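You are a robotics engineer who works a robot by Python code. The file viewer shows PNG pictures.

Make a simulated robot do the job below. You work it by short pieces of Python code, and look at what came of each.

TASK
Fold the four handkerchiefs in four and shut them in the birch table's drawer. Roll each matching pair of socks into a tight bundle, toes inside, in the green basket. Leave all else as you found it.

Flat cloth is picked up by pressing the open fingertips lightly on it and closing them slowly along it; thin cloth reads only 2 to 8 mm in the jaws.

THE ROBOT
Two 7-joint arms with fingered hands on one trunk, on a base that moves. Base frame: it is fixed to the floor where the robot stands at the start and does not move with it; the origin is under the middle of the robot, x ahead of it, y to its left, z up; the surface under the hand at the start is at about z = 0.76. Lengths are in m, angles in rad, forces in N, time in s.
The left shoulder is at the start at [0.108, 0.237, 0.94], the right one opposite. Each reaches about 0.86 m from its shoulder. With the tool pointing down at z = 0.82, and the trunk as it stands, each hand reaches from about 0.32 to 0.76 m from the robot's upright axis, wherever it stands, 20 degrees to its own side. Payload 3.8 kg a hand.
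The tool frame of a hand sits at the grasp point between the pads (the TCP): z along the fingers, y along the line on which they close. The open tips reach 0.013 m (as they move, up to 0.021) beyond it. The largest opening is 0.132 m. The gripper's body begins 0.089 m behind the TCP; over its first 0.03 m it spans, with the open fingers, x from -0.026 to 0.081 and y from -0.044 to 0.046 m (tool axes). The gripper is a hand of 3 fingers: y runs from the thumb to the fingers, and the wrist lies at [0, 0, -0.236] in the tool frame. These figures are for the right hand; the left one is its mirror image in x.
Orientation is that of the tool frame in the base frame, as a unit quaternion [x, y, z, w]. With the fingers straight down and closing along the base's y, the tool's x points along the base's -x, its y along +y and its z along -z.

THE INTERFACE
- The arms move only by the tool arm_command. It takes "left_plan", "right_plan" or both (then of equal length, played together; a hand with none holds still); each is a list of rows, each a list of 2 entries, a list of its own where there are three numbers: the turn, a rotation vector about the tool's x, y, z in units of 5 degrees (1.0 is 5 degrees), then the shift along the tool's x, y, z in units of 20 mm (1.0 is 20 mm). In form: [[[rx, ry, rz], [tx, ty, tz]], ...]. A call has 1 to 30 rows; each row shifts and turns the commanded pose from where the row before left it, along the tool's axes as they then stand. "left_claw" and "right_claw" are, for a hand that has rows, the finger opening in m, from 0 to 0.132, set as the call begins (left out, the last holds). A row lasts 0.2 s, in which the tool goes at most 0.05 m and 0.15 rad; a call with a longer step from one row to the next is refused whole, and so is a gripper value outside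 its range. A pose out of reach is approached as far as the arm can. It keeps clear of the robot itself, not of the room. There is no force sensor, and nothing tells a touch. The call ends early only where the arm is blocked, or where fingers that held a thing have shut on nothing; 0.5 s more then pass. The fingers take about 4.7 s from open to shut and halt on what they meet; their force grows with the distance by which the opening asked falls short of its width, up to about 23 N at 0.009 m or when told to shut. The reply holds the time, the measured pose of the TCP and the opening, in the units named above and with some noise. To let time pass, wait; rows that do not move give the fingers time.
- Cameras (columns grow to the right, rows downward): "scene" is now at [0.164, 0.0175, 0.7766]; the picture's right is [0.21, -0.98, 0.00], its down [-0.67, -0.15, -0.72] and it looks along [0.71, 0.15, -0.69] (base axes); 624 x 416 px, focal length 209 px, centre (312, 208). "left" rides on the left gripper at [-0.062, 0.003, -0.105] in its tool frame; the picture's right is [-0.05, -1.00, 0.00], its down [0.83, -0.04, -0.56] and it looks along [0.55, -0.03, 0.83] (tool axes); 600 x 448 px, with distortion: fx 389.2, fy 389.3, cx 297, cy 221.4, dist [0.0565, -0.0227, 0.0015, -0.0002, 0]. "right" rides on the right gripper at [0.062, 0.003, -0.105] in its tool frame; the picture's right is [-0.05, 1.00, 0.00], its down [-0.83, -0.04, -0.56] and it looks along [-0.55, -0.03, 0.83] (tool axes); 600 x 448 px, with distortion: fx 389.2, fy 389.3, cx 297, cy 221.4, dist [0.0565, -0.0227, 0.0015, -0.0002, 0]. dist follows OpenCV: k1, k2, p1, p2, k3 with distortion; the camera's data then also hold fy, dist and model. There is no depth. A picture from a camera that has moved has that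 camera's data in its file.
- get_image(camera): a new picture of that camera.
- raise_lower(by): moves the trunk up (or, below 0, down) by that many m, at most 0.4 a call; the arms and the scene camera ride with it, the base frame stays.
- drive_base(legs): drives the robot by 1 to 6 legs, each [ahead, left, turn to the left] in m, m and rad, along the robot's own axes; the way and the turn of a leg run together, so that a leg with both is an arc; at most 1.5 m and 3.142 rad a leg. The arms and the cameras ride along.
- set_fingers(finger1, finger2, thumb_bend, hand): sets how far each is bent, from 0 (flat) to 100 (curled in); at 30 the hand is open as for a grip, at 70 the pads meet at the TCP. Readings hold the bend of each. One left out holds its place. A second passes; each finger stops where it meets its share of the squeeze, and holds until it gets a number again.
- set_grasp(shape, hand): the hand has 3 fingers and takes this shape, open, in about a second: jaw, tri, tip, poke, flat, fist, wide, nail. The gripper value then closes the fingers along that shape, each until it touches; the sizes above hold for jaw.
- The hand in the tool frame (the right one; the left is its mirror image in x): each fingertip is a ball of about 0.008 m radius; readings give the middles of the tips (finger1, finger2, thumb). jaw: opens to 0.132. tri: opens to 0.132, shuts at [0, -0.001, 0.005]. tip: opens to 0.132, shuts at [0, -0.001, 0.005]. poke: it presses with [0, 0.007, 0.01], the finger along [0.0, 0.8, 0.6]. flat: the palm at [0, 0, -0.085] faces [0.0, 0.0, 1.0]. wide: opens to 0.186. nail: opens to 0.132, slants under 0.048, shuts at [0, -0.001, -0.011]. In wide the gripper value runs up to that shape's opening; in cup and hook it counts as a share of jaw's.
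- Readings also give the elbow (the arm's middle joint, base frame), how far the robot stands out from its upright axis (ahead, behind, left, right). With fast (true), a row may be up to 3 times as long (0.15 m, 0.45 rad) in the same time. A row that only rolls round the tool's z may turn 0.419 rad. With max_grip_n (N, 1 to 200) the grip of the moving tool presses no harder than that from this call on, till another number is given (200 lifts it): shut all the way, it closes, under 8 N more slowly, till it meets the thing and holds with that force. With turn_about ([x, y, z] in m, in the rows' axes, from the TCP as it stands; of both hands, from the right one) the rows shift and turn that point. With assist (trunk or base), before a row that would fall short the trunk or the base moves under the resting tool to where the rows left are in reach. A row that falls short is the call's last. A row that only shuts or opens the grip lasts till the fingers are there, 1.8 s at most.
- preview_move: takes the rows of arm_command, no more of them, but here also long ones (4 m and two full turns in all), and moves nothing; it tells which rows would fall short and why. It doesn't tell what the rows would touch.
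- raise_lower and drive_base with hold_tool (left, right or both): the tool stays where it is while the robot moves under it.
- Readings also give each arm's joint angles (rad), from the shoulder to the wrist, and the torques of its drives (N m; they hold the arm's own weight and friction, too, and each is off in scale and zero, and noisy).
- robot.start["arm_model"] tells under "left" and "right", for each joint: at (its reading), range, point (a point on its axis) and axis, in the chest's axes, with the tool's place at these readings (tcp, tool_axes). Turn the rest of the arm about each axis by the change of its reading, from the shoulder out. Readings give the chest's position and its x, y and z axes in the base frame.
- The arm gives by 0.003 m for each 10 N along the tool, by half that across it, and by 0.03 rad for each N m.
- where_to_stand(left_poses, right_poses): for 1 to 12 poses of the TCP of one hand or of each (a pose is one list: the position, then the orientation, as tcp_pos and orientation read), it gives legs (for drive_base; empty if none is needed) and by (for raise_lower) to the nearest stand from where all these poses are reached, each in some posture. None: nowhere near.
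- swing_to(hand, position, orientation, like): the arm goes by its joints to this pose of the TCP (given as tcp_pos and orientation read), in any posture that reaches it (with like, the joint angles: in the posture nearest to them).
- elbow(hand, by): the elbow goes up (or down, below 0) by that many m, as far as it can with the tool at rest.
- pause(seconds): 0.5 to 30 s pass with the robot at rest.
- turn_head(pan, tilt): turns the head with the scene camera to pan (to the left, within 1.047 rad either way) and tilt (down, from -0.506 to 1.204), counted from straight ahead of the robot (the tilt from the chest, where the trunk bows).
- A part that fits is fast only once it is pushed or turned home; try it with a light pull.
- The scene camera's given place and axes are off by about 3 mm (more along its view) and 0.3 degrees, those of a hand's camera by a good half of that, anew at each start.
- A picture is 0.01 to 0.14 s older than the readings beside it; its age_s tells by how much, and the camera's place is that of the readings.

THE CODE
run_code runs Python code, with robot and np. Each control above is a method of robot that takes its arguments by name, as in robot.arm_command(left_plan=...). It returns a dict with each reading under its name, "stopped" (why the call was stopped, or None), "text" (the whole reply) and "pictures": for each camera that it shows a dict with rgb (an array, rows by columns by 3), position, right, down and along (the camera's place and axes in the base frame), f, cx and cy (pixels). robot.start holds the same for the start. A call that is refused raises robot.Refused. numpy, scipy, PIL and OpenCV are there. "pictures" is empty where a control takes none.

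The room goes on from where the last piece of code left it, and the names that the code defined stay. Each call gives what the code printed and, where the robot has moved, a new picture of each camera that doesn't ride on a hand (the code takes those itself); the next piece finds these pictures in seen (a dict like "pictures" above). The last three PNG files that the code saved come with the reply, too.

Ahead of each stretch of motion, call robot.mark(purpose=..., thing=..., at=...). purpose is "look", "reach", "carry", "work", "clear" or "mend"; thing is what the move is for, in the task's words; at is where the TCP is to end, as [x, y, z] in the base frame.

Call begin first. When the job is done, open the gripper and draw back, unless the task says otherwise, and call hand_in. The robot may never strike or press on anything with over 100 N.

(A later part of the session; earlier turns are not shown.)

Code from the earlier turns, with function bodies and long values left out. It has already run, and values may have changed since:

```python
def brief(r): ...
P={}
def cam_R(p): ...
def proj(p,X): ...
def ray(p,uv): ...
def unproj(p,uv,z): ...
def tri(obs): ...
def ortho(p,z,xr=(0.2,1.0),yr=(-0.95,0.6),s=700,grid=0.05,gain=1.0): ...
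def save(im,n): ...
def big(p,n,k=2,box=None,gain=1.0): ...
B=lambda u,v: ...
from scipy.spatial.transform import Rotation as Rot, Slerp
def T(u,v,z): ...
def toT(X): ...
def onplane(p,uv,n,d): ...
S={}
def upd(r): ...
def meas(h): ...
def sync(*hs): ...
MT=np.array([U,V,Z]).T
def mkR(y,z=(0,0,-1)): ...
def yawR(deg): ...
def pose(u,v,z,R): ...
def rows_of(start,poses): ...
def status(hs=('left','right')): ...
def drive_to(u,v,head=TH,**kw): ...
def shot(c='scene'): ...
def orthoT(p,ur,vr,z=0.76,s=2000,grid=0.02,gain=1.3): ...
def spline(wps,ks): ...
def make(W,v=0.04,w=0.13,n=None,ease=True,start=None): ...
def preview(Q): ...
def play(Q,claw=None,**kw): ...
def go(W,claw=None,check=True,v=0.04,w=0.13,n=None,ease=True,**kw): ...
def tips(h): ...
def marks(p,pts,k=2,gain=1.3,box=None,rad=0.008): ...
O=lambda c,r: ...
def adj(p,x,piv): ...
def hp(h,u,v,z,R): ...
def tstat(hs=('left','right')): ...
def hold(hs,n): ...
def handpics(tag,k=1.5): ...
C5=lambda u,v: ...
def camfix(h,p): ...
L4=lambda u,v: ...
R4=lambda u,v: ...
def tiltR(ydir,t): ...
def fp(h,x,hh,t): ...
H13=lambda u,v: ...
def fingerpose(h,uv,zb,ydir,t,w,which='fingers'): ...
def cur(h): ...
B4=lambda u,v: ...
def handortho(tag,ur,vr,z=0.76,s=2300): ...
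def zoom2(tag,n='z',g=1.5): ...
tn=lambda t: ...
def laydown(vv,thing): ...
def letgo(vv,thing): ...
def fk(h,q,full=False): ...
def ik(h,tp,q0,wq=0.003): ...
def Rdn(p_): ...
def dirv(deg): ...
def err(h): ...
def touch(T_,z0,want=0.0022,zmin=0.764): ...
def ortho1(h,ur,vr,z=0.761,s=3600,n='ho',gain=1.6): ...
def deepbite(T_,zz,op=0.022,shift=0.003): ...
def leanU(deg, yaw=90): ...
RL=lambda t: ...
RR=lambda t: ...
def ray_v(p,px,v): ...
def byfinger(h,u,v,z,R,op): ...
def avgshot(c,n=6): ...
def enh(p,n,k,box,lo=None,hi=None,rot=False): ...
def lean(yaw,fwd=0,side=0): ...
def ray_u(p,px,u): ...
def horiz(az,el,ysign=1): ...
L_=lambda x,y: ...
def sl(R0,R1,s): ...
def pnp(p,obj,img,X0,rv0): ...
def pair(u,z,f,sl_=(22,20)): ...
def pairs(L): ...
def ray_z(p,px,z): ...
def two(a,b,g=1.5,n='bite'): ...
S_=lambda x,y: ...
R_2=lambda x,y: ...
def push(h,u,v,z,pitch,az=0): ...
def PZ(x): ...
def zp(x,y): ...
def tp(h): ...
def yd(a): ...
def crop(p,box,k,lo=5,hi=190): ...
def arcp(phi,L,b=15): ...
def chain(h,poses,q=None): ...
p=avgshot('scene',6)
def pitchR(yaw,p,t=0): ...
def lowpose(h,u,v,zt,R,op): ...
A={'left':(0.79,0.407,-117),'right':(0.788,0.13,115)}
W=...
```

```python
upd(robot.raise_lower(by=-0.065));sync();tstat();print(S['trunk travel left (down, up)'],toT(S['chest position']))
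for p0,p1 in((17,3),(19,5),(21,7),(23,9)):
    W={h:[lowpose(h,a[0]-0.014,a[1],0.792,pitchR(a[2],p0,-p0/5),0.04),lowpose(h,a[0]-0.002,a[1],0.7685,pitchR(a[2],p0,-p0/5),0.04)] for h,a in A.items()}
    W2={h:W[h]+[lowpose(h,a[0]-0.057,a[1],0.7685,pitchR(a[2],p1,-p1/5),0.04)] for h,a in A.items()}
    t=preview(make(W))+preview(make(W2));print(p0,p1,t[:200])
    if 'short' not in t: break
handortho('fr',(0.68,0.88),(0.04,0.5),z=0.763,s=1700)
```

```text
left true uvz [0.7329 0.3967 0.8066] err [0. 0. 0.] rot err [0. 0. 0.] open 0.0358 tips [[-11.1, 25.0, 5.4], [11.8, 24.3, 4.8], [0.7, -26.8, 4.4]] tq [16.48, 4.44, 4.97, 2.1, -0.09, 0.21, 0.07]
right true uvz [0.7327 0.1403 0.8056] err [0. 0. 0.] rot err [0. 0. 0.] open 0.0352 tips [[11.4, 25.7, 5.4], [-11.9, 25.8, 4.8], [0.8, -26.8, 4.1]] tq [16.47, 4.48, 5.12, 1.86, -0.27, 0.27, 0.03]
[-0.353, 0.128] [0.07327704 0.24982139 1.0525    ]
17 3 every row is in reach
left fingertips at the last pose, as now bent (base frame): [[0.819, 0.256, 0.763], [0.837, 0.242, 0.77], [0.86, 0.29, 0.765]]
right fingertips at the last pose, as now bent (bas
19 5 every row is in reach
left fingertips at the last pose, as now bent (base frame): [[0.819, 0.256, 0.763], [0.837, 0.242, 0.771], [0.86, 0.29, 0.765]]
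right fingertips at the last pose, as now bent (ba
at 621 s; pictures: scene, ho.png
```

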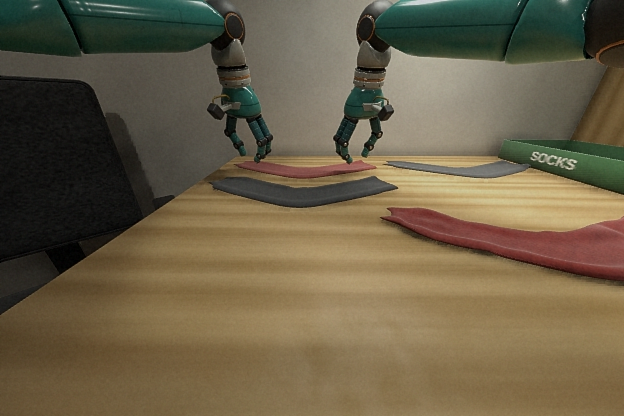

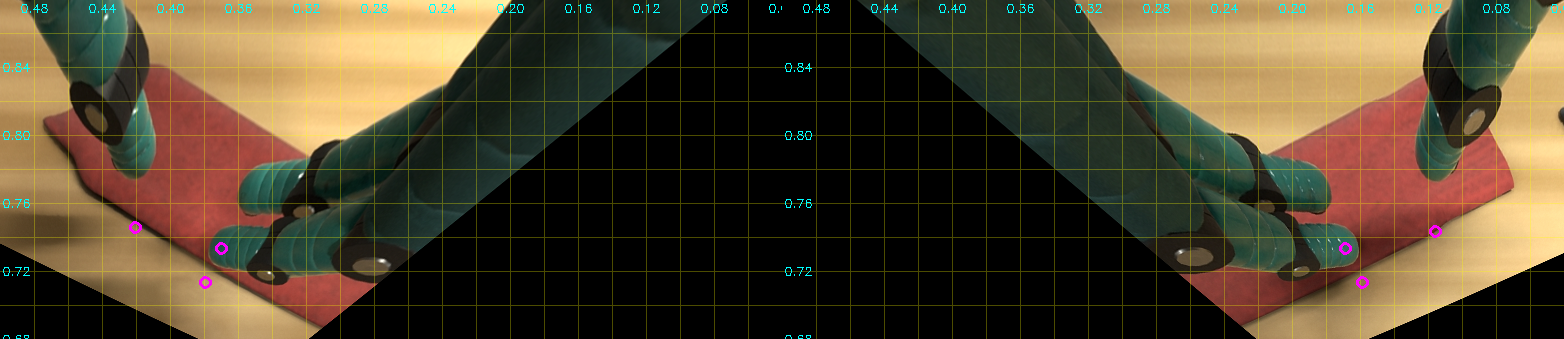

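```python
robot.mark(purpose='reach',thing='second red sock',at=T(0.788,0.407,0.775).tolist())
W={h:[lowpose(h,a[0]-0.014,a[1],0.79,pitchR(a[2],19,-4),0.04),lowpose(h,a[0]-0.002,a[1],0.7680,pitchR(a[2],19,-4),0.04)] for h,a in A.items()}
go(W,claw={'left':0.04,'right':0.04},v=0.018);tstat()
robot.mark(purpose='work',thing='second red sock',at=T(0.733,0.407,0.775).tolist())
W={h:[lowpose(h,a[0]-0.057,a[1],0.7680,pitchR(a[2],5,-1),0.04)] for h,a in A.items()}
go(W,v=0.014,w=0.06);tstat()
handpics('dr',1.3)
```

```text
left true uvz [0.7872 0.407  0.7744] err [-0.8  0.  -0.4] rot err [ 0.3 -0.2  0.3] open 0.0402 tips [[-11.9, 27.8, 4.3], [12.1, 27.2, 4.9], [0.1, -28.9, 3.5]] tq [16.99, 5.02, 2.97, 3.19, 0.03, 0.09, 0.06]
right true uvz [0.7864 0.1307 0.7766] err [0.4 0.7 1.8] rot err [0.3 0.1 0.1] open 0.0394 tips [[12.0, 27.7, 4.7], [-12.0, 28.3, 4.6], [-0.2, -29.4, 4.0]] tq [15.53, 4.74, 2.62, 2.22, -0.04, 0.14, -0.01]
left true uvz [0.7326 0.4076 0.7738] err [-0.4  0.6  0.3] rot err [0.1 0.1 0.3] open 0.0402 tips [[-11.9, 27.8, 4.3], [12.1, 27.2, 4.9], [0.1, -28.9, 3.5]] tq [15.44, 4.55, 3.1, 2.64, 0.09, -0.26, 0.07]
right true uvz [0.7327 0.1309 0.7759] err [1.7 0.9 2.4] rot err [ 0.2 -0.4  0.3] open 0.0388 tips [[11.7, 28.3, 5.3], [-12.0, 28.3, 4.6], [-0.2, -29.2, 4.6]] tq [13.78, 3.47, 2.67, 1.46, 0.06, -0.39, -0.05]
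at 624 s; pictures: scene, hands.png
```

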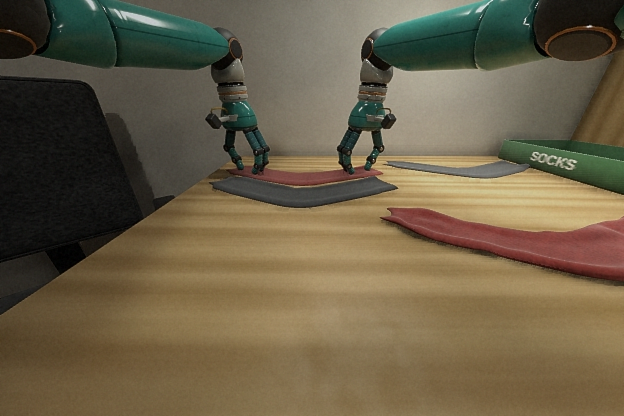

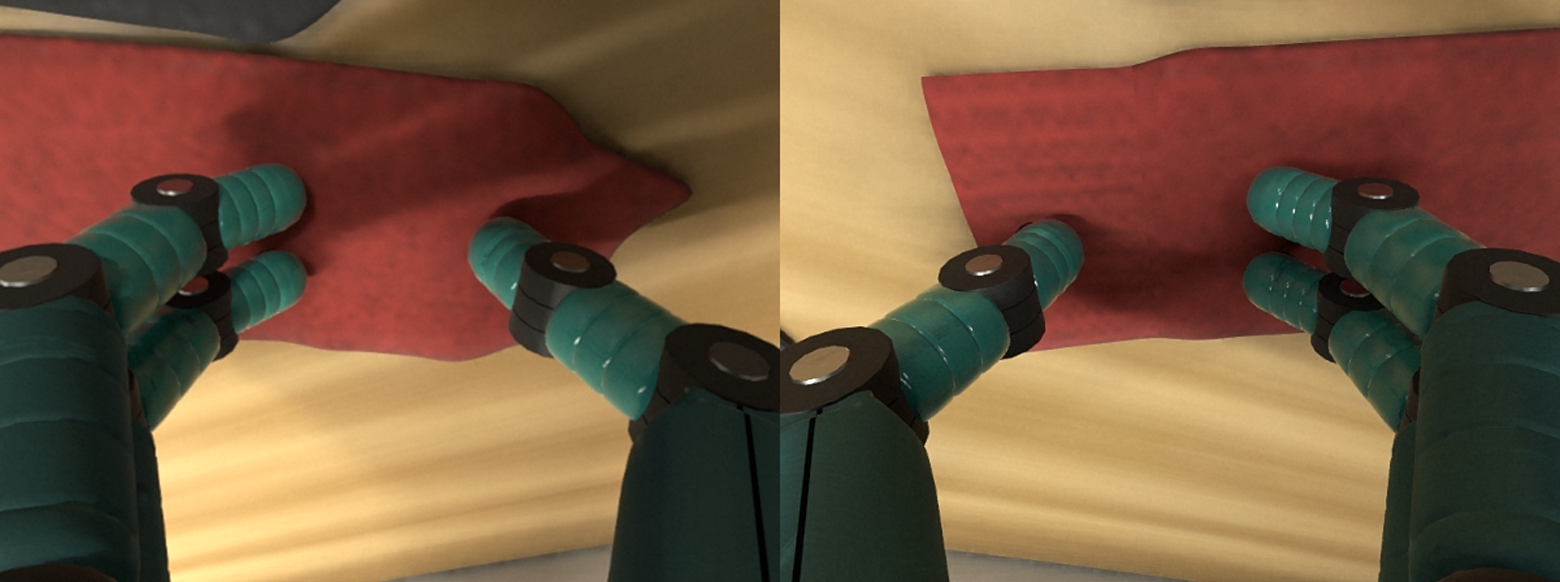

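```python
robot.mark(purpose='reach',thing='second red sock',at=T(0.722,0.39,0.773).tolist())
go({'left':[lowpose('left',0.733,0.407,0.7658,pitchR(-117,4,-1),0.04)]},n=1,check=False)
W={'left':[lowpose('left',0.733-0.0085,0.407-0.017,0.7660,pitchR(-117,1,0),0.0)],'right':[lowpose('right',0.731-0.008,0.13+0.017,0.7682,pitchR(115,1,0),0.0)]}
Q=make(W,n=7,ease=False)
for h in Q: Q[h]+=[Q[h][-1]]*2
play(Q,{'left':0.002,'right':0.002});tstat();handpics('pin',1.3)
```

```text
left true uvz [0.7238 0.3898 0.7752] err [-0.7 -0.2  4. ] rot err [0.1 0.3 0.3] open 0.0 tips [[-12.0, 6.1, 6.5], [12.1, 5.4, 6.7], [0.0, -8.2, 4.6]] tq [13.59, 4.19, 2.15, 1.74, -0.27, -0.09, 0.07]
right true uvz [0.7233 0.149  0.7768] err [0.3 2.  3.4] rot err [-0.2 -0.4 -0.1] open 0.0 tips [[11.9, 4.1, 6.2], [-11.4, 3.5, 6.3], [0.4, -10.5, 5.3]] tq [14.07, 4.52, 1.91, 0.67, -0.28, -0.01, -0.07]
at 627 s; pictures: scene, hands.png
```

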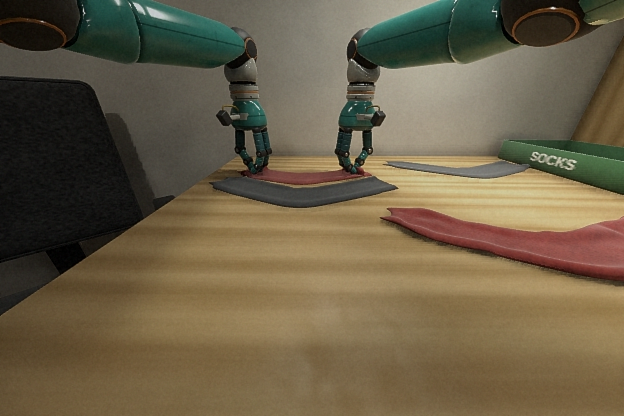

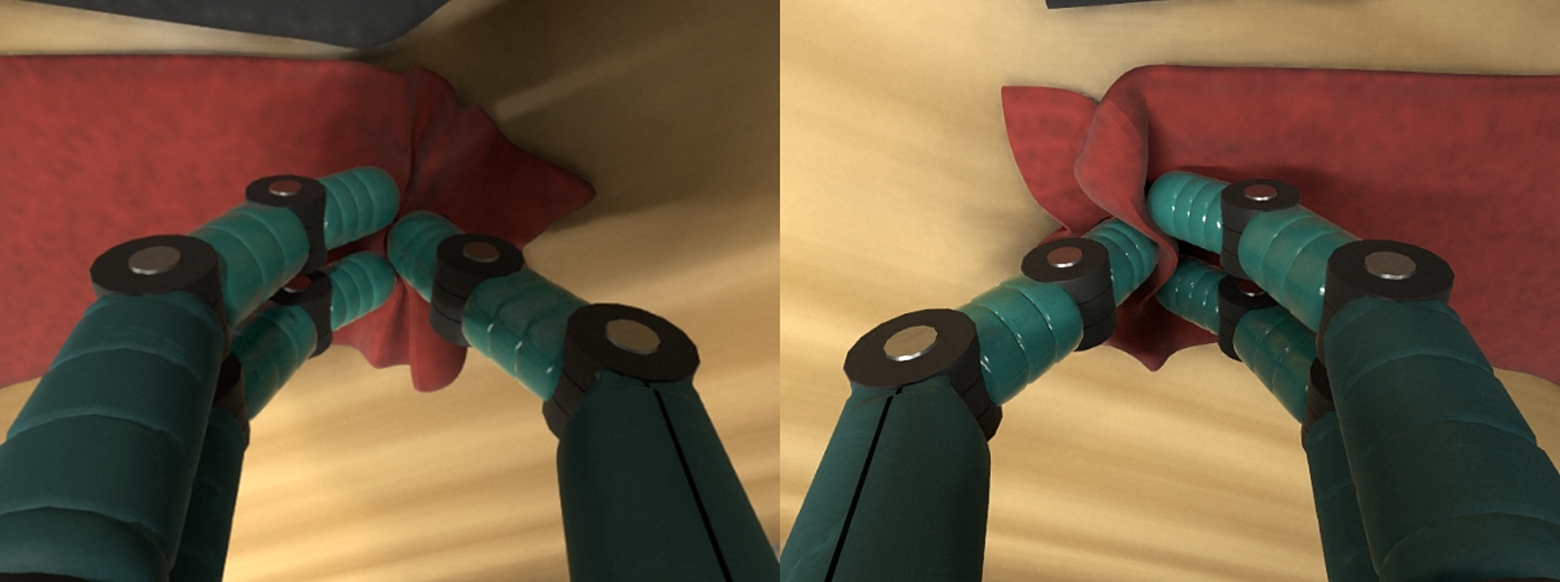

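```python
robot.mark(purpose='carry',thing='second red sock',at=T(0.62,0.39,0.88).tolist())
W={'left':[hp('left',0.722,0.389,0.81,pitchR(-117,2,0)),hp('left',0.70,0.388,0.86,tiltR(yd(-115),-5)),hp('left',0.62,0.388,0.875,tiltR(yd(-112),-10))],
   'right':[hp('right',0.72,0.149,0.81,pitchR(115,2,0)),hp('right',0.698,0.15,0.86,tiltR(yd(113),-5)),hp('right',0.618,0.15,0.875,tiltR(yd(110),-10))]}
go(W,v=0.03);tstat();big(avgshot('scene',2),'z_now',2);handpics('up',1.3)
```

```text
left true uvz [0.6208 0.3881 0.8733] err [ 0.8  0.1 -1.7] rot err [-0.1 -0.2  0.2] open 0.0 tips [[-11.9, -1.0, 3.0], [12.4, -3.1, 2.8], [-0.7, 0.9, 1.1]] tq [15.35, 4.43, 5.67, 1.94, 0.2, 0.05, 0.05]
right true uvz [0.6197 0.152  0.8732] err [ 1.7  2.  -1.8] rot err [-0.1 -0.   0.2] open 0.0 tips [[11.8, 4.4, 4.7], [-11.4, 3.5, 6.3], [-0.4, -7.7, 3.7]] tq [15.41, 5.54, 6.78, 1.93, 0.2, 0.01, 0.09]
at 630 s; pictures: scene, z_now.png, hands.png
```

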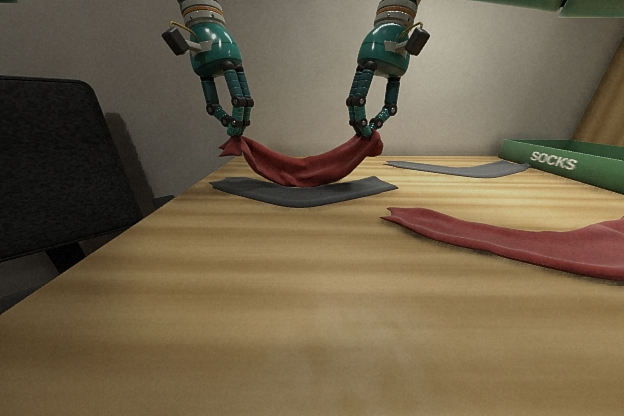

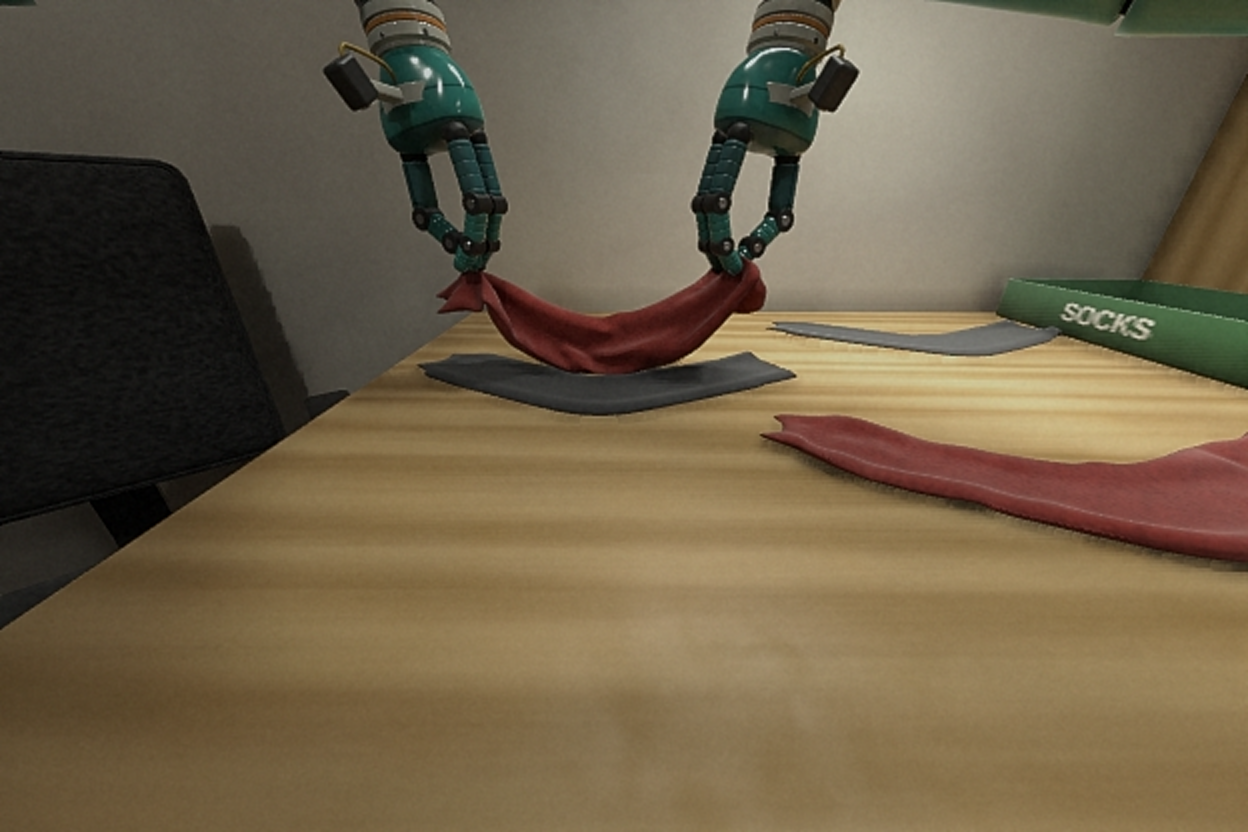

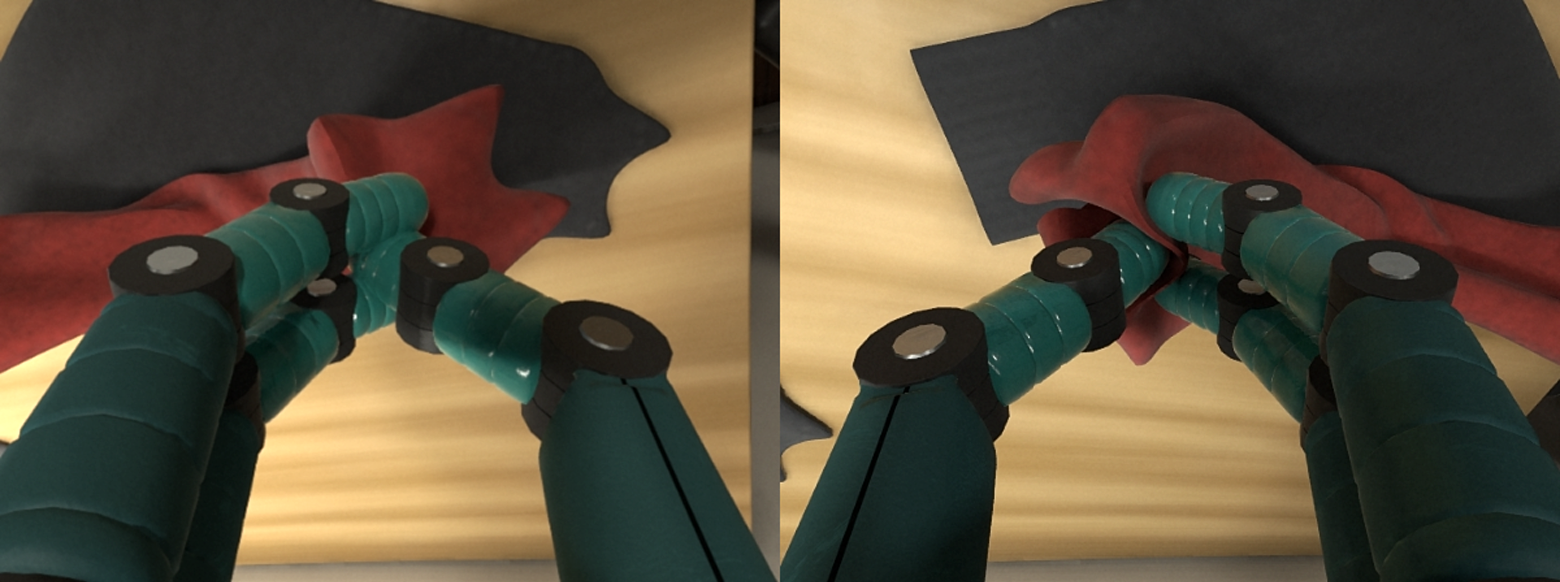

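```python
robot.mark(purpose='carry',thing='second red sock',at=T(0.42,0.07,0.90).tolist())
upd(robot.raise_lower(by=0.065));sync();tstat()
pl,prr=tp('left'),tp('right')
W={'left':[hp('left',0.44,pl[1]-0.004,0.915,tiltR(yd(-115),-10))],'right':[hp('right',0.435,prr[1]+0.002,0.915,tiltR(yd(110),-10))]}
go(W,v=0.03)
drive_to(0.024,-0.06);tstat()
p=avgshot('scene',3);big(p,'z_now',2);handpics('up',1.3)
```

```text
left true uvz [0.6213 0.3879 0.9362] err [0. 0. 0.] rot err [0. 0. 0.] open 0.0 tips [[-12.5, -0.5, 4.0], [11.7, -2.2, 4.7], [-0.3, 0.6, 2.1]] tq [17.12, 5.29, 5.18, 3.3, 0.31, -0.06, 0.08]
right true uvz [0.62   0.1518 0.9357] err [0. 0. 0.] rot err [0. 0. 0.] open 0.0 tips [[11.8, 4.4, 4.7], [-11.4, 3.5, 6.3], [-0.4, -7.7, 3.7]] tq [17.2, 5.16, 5.94, 2.02, 0.26, -0.03, 0.01]
base uv [ 0.024 -0.064  0.   ] head 0.3
left true uvz [0.4322 0.0711 0.9168] err [0. 0. 0.] rot err [0. 0. 0.] open 0.0004 tips [[-12.4, 1.2, 4.3], [11.3, 1.2, 3.7], [-0.3, -8.3, 2.0]] tq [11.45, 5.12, 5.58, 1.09, 0.18, 0.08, 0.05]
right true uvz [ 0.4291 -0.1589  0.9179] err [0. 0. 0.] rot err [0. 0. 0.] open 0.0 tips [[11.8, 4.4, 4.7], [-11.4, 3.5, 6.3], [-0.4, -7.7, 3.7]] tq [12.37, 4.29, 6.11, 0.59, 0.12, 0.12, 0.03]
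at 638 s; pictures: scene, z_now.png, hands.png
```

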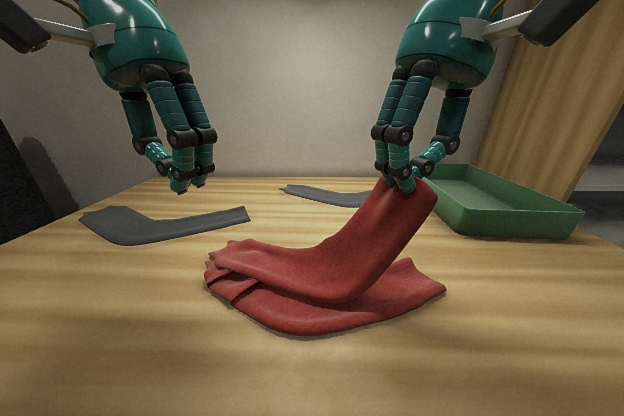

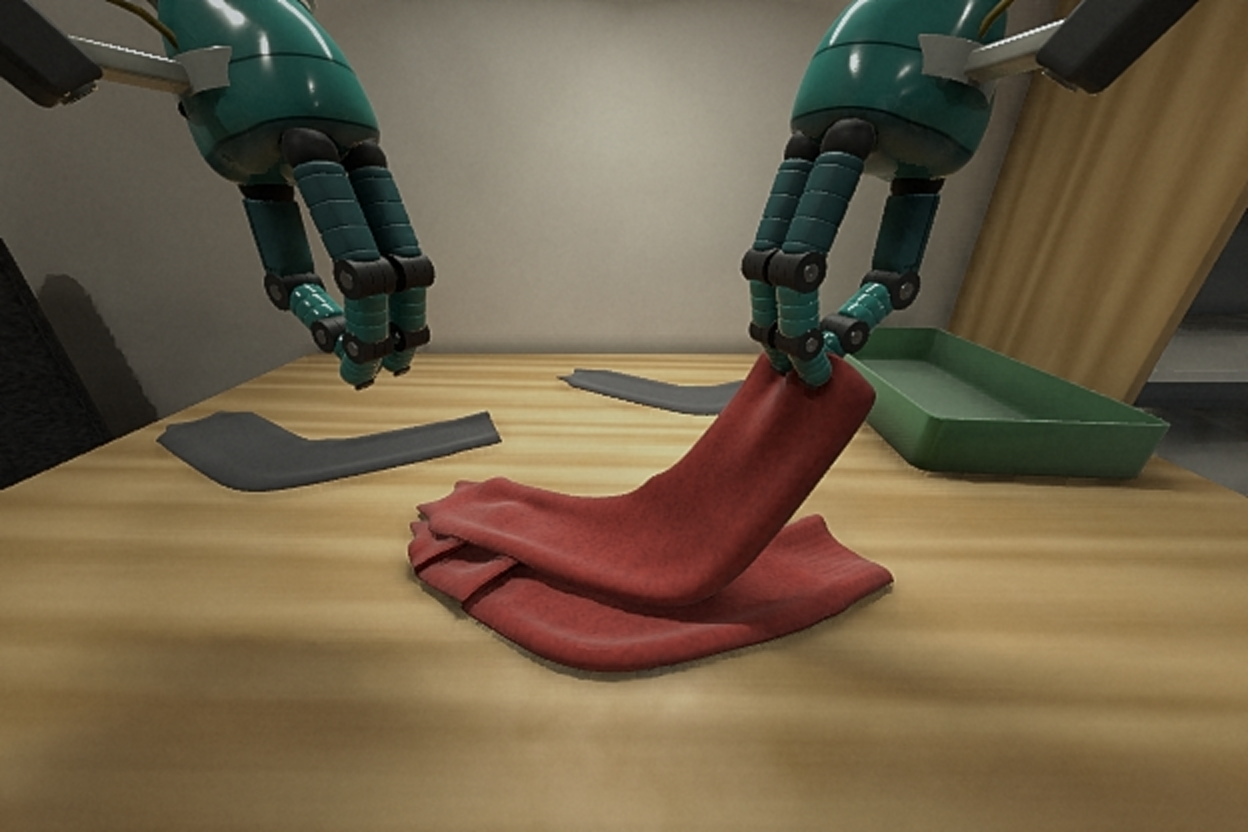

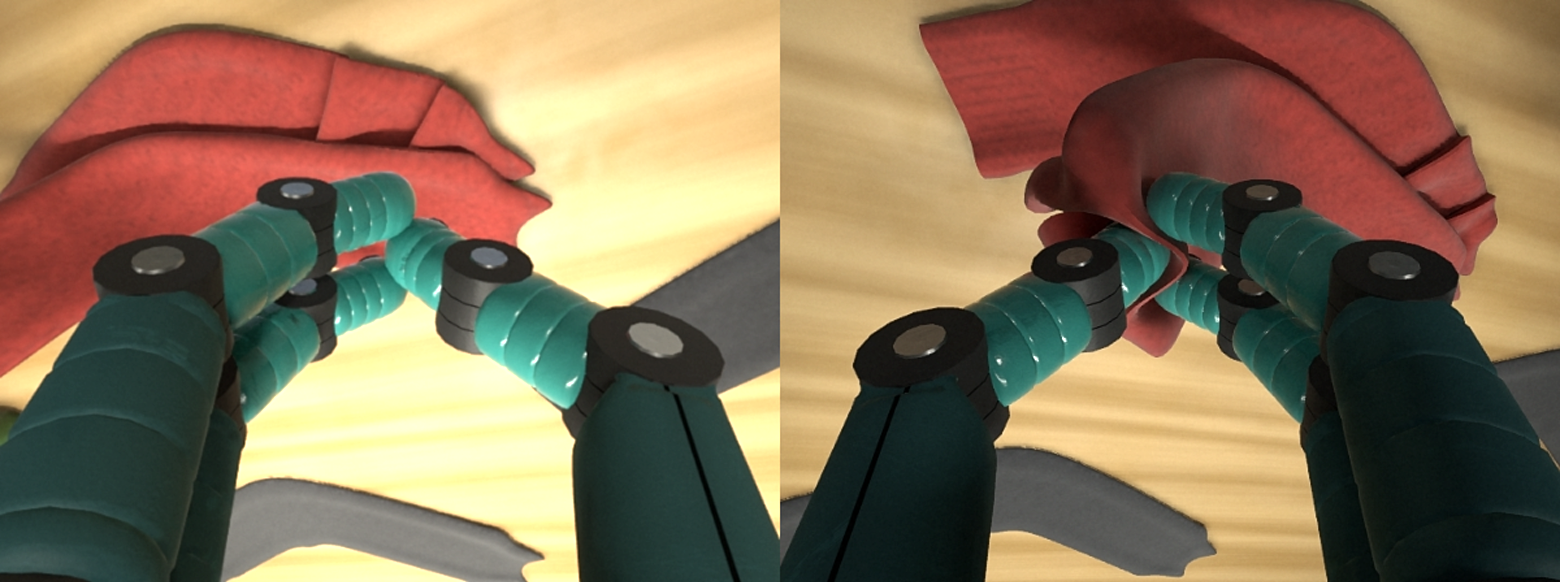

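```python
p=avgshot('scene',6);P['w4']=p
save(orthoT(p,(0.30,0.58),(-0.30,0.18),z=0.765,s=3000,gain=1.6),'o1')
handortho('st',(0.32,0.56),(-0.28,0.14),z=0.765,s=1850)
enh(p,'z_now',6,(190,170,460,345),lo=5,hi=150)
```

```text
at 638 s; pictures: o1.png, ho.png, z_now.png
```

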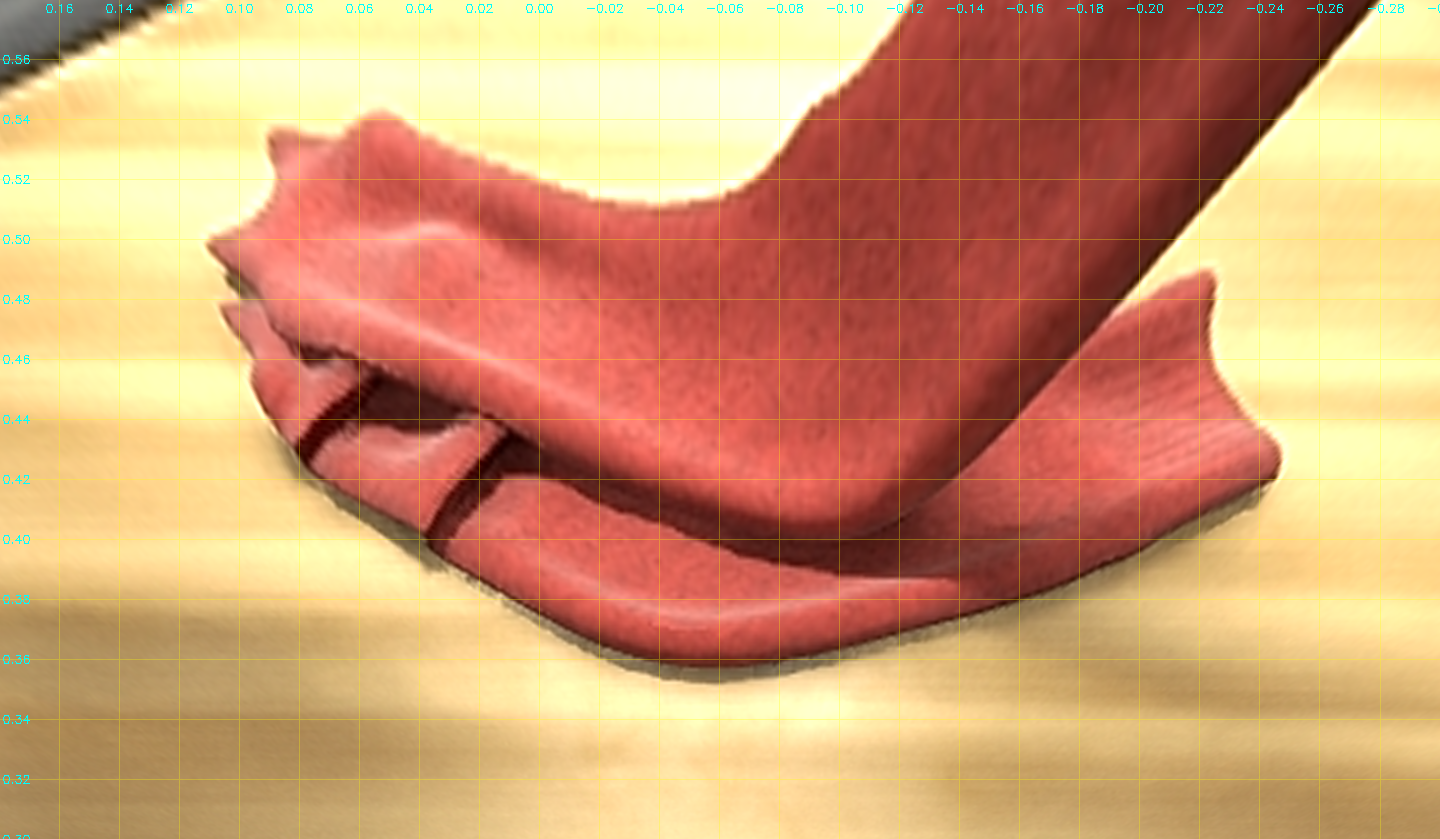

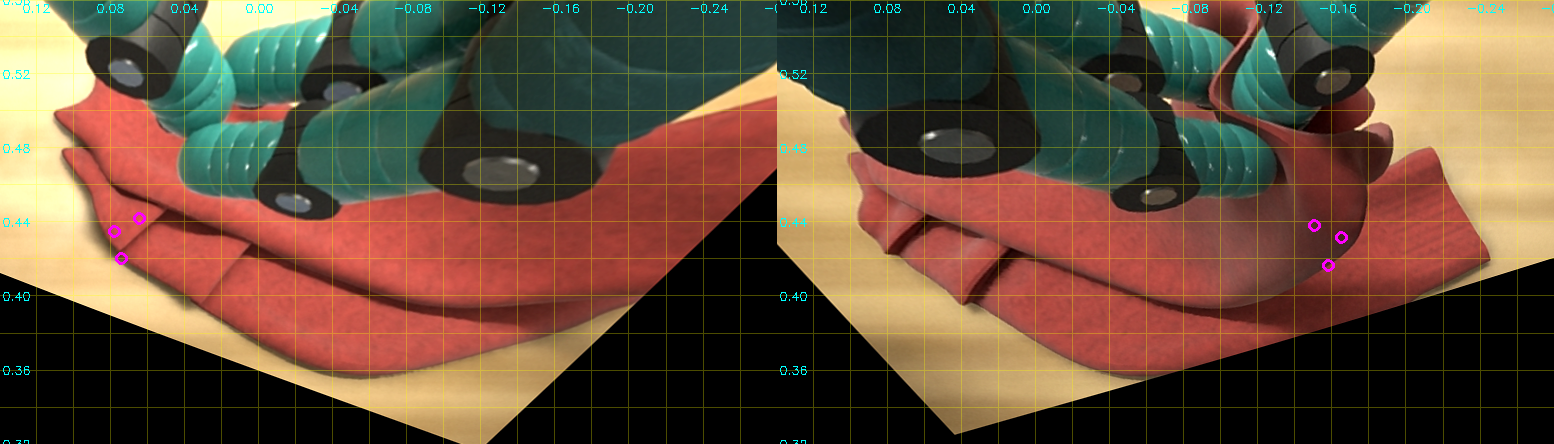

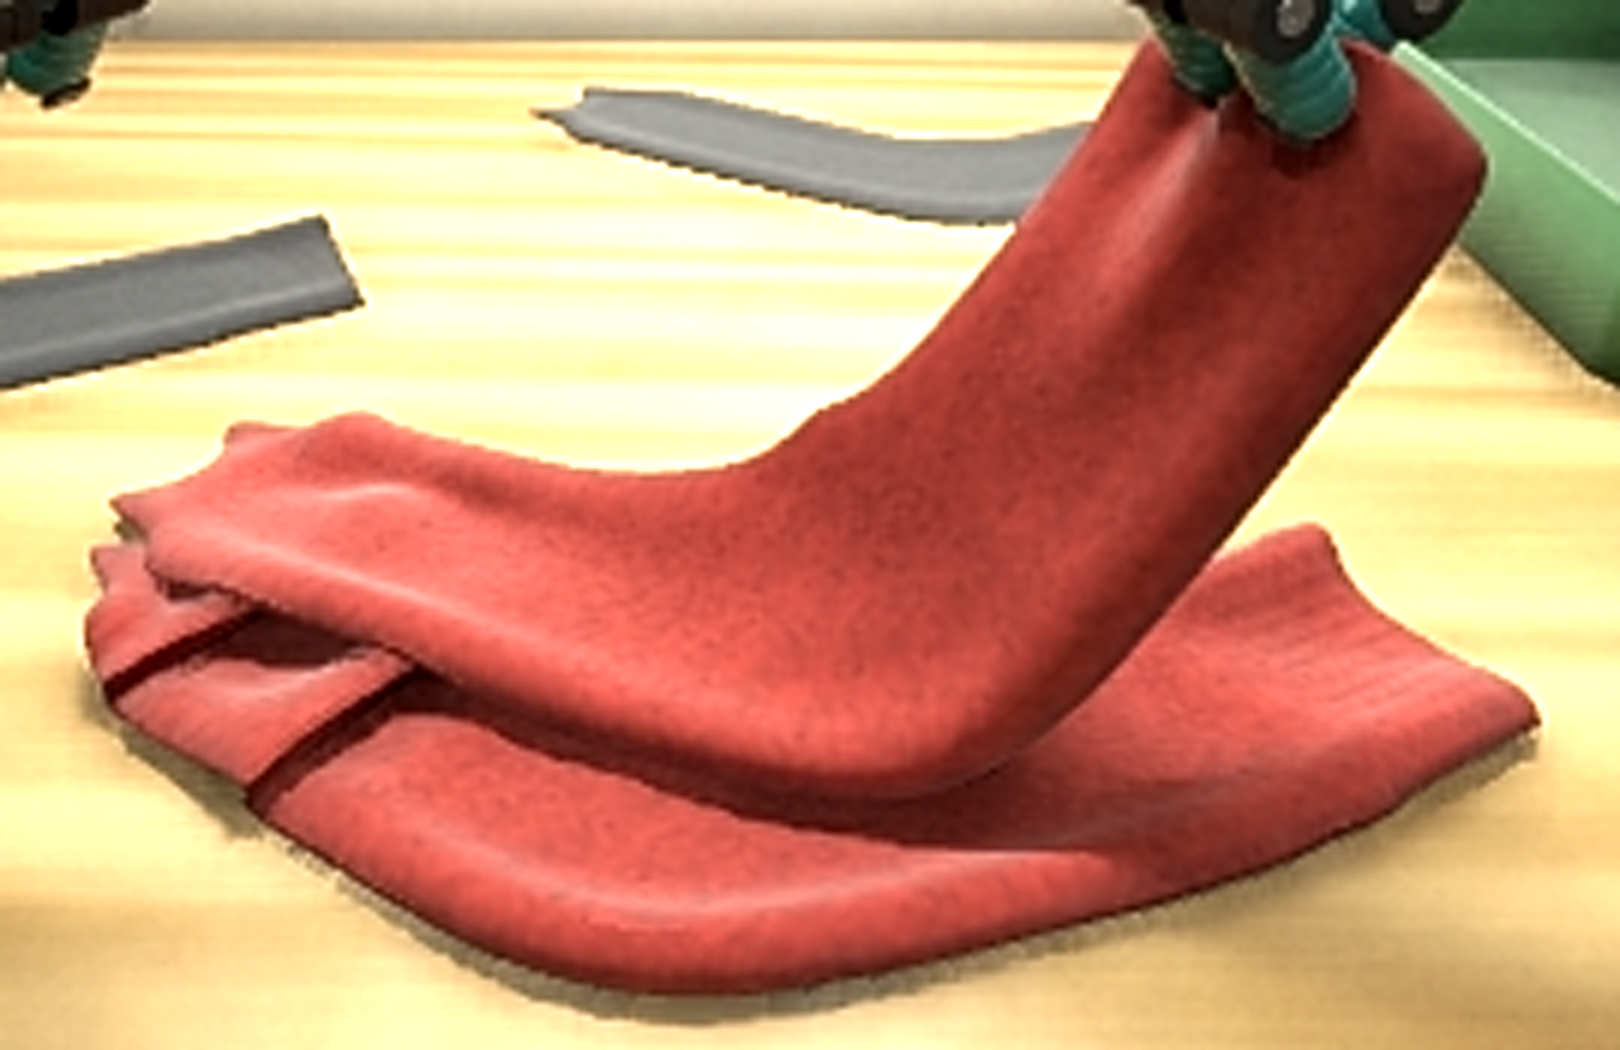

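```python
robot.mark(purpose='mend',thing='red socks, toes together',at=T(0.495,0.12,0.778).tolist())
W={'left':[hp('left',0.478,0.078,0.83,yawR(-117)),hp('left',0.486,0.077,0.795,yawR(-117))],'right':[hp('right',0.42,-0.16,0.905,tiltR(yd(110),-10)),hp('right',0.415,-0.16,0.90,tiltR(yd(109),-10))]}
go(W,claw={'left':0.012})
go({'left':[hp('left',0.486,0.077,0.7775,yawR(-117))]},n=3);tstat(['left'])
a=shot('left')
W={'left':[hp('left',0.494,0.119,0.7775,yawR(-117))],'right':[hp('right',0.41,-0.145,0.86,tiltR(yd(108),-8))]}
go(W,n=7);tstat()
p=avgshot('scene',3);enh(p,'z_now',5,(150,170,460,345),lo=5,hi=150);two(a,shot('left'),1.3)
```

```text
left true uvz [0.486  0.0771 0.7778] err [0.  0.1 0.3] rot err [-0.3 -0.   0. ] open 0.012 tips [[-12.6, 14.1, 4.9], [12.5, 14.3, 5.2], [-0.5, -15.5, 3.5]] tq [11.67, 4.25, 5.39, 2.06, -0.06, 0.03, 0.01]
left true uvz [0.4944 0.1188 0.7779] err [ 0.4 -0.2  0.4] rot err [-0.3 -0.   0. ] open 0.0124 tips [[-12.6, 14.1, 4.9], [12.5, 14.3, 5.2], [-0.5, -15.5, 3.5]] tq [11.88, 5.46, 5.5, 2.12, -0.03, -0.16, 0.08]
right true uvz [ 0.41   -0.1452  0.8598] err [-0.  -0.2 -0.2] rot err [ 0.2 -0.2 -0.1] open 0.0 tips [[11.8, 4.4, 4.7], [-11.4, 3.5, 6.3], [-0.4, -7.7, 3.7]] tq [11.28, 4.65, 6.34, 0.89, 0.07, 0.11, -0.02]
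at 643 s; pictures: scene, z_now.png, bite.png
```

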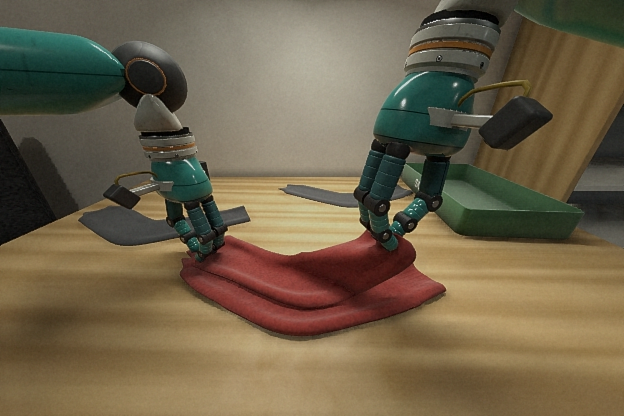

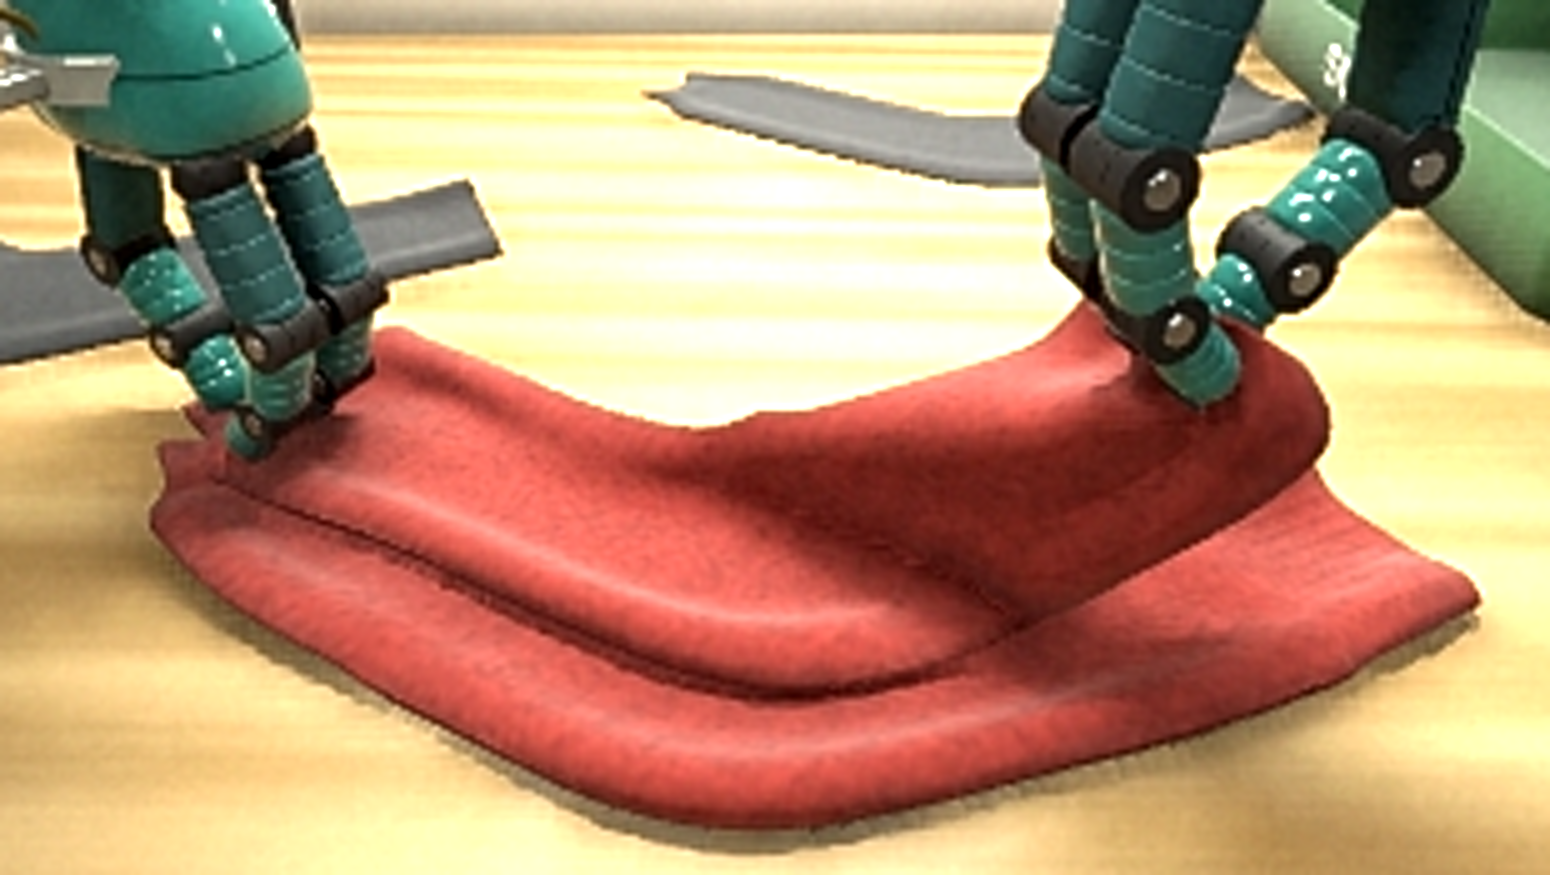

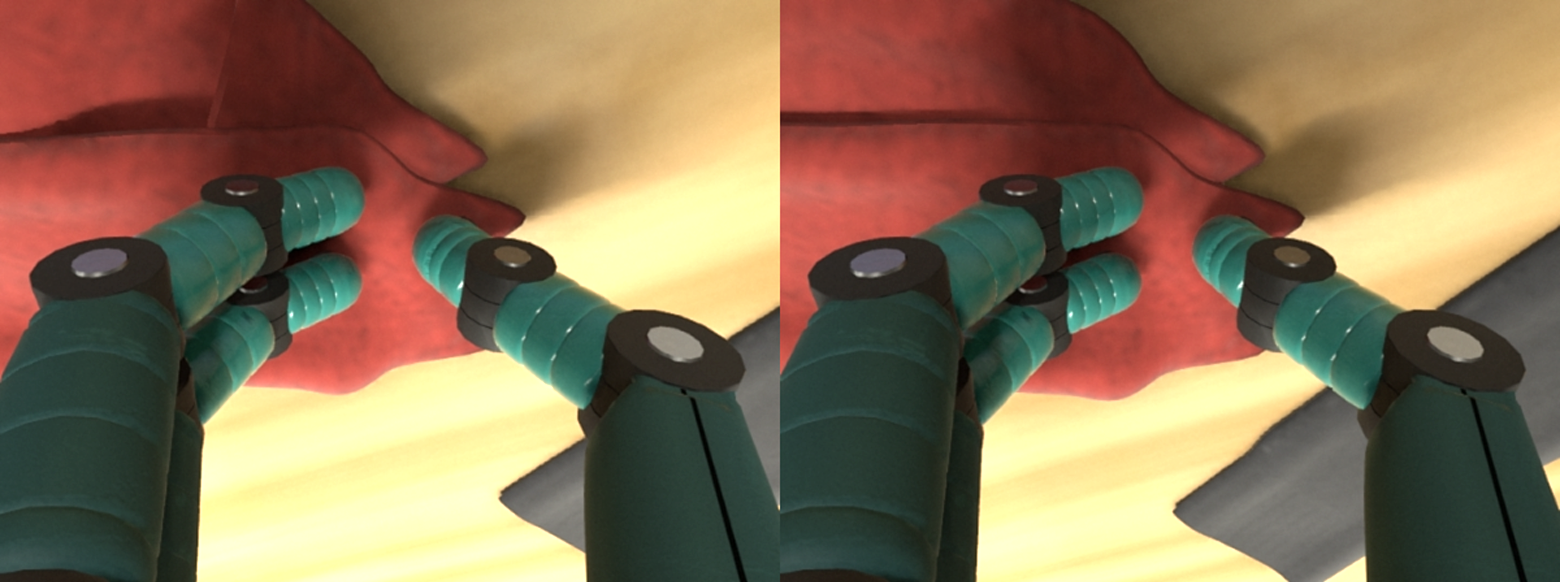

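```python
robot.mark(purpose='carry',thing='second red sock',at=T(0.428,-0.168,0.79).tolist())
W={'right':[hp('right',0.385,-0.155,0.872,tiltR(yd(104),-8)),hp('right',0.405,-0.166,0.83,tiltR(yd(106),4)),hp('right',0.426,-0.172,0.80,tiltR(yd(108),14)),hp('right',0.426,-0.170,0.79,tiltR(yd(108),14))]}
go(W,v=0.02,w=0.08);tstat()
p=avgshot('scene',3);enh(p,'z_now',5,(150,170,460,345),lo=5,hi=150);handpics('ly',1.3)
```

```text
left true uvz [0.4946 0.1188 0.7781] err [ 0.6 -0.2  0.6] rot err [-0.3 -0.   0. ] open 0.0116 tips [[-12.1, 14.1, 6.0], [12.5, 14.3, 5.2], [-0.5, -15.5, 3.5]] tq [11.64, 5.78, 5.48, 2.16, 0.07, -0.06, 0.03]
right true uvz [ 0.426  -0.1702  0.79  ] err [ 0.  -0.2  0. ] rot err [-0.1  0.1 -0.1] open 0.0 tips [[11.8, 4.4, 4.7], [-11.4, 3.5, 6.3], [-0.4, -7.7, 3.7]] tq [11.83, 4.37, 6.36, 1.87, -0.13, -0.17, 0.05]
at 645 s; pictures: scene, z_now.png, hands.png
```

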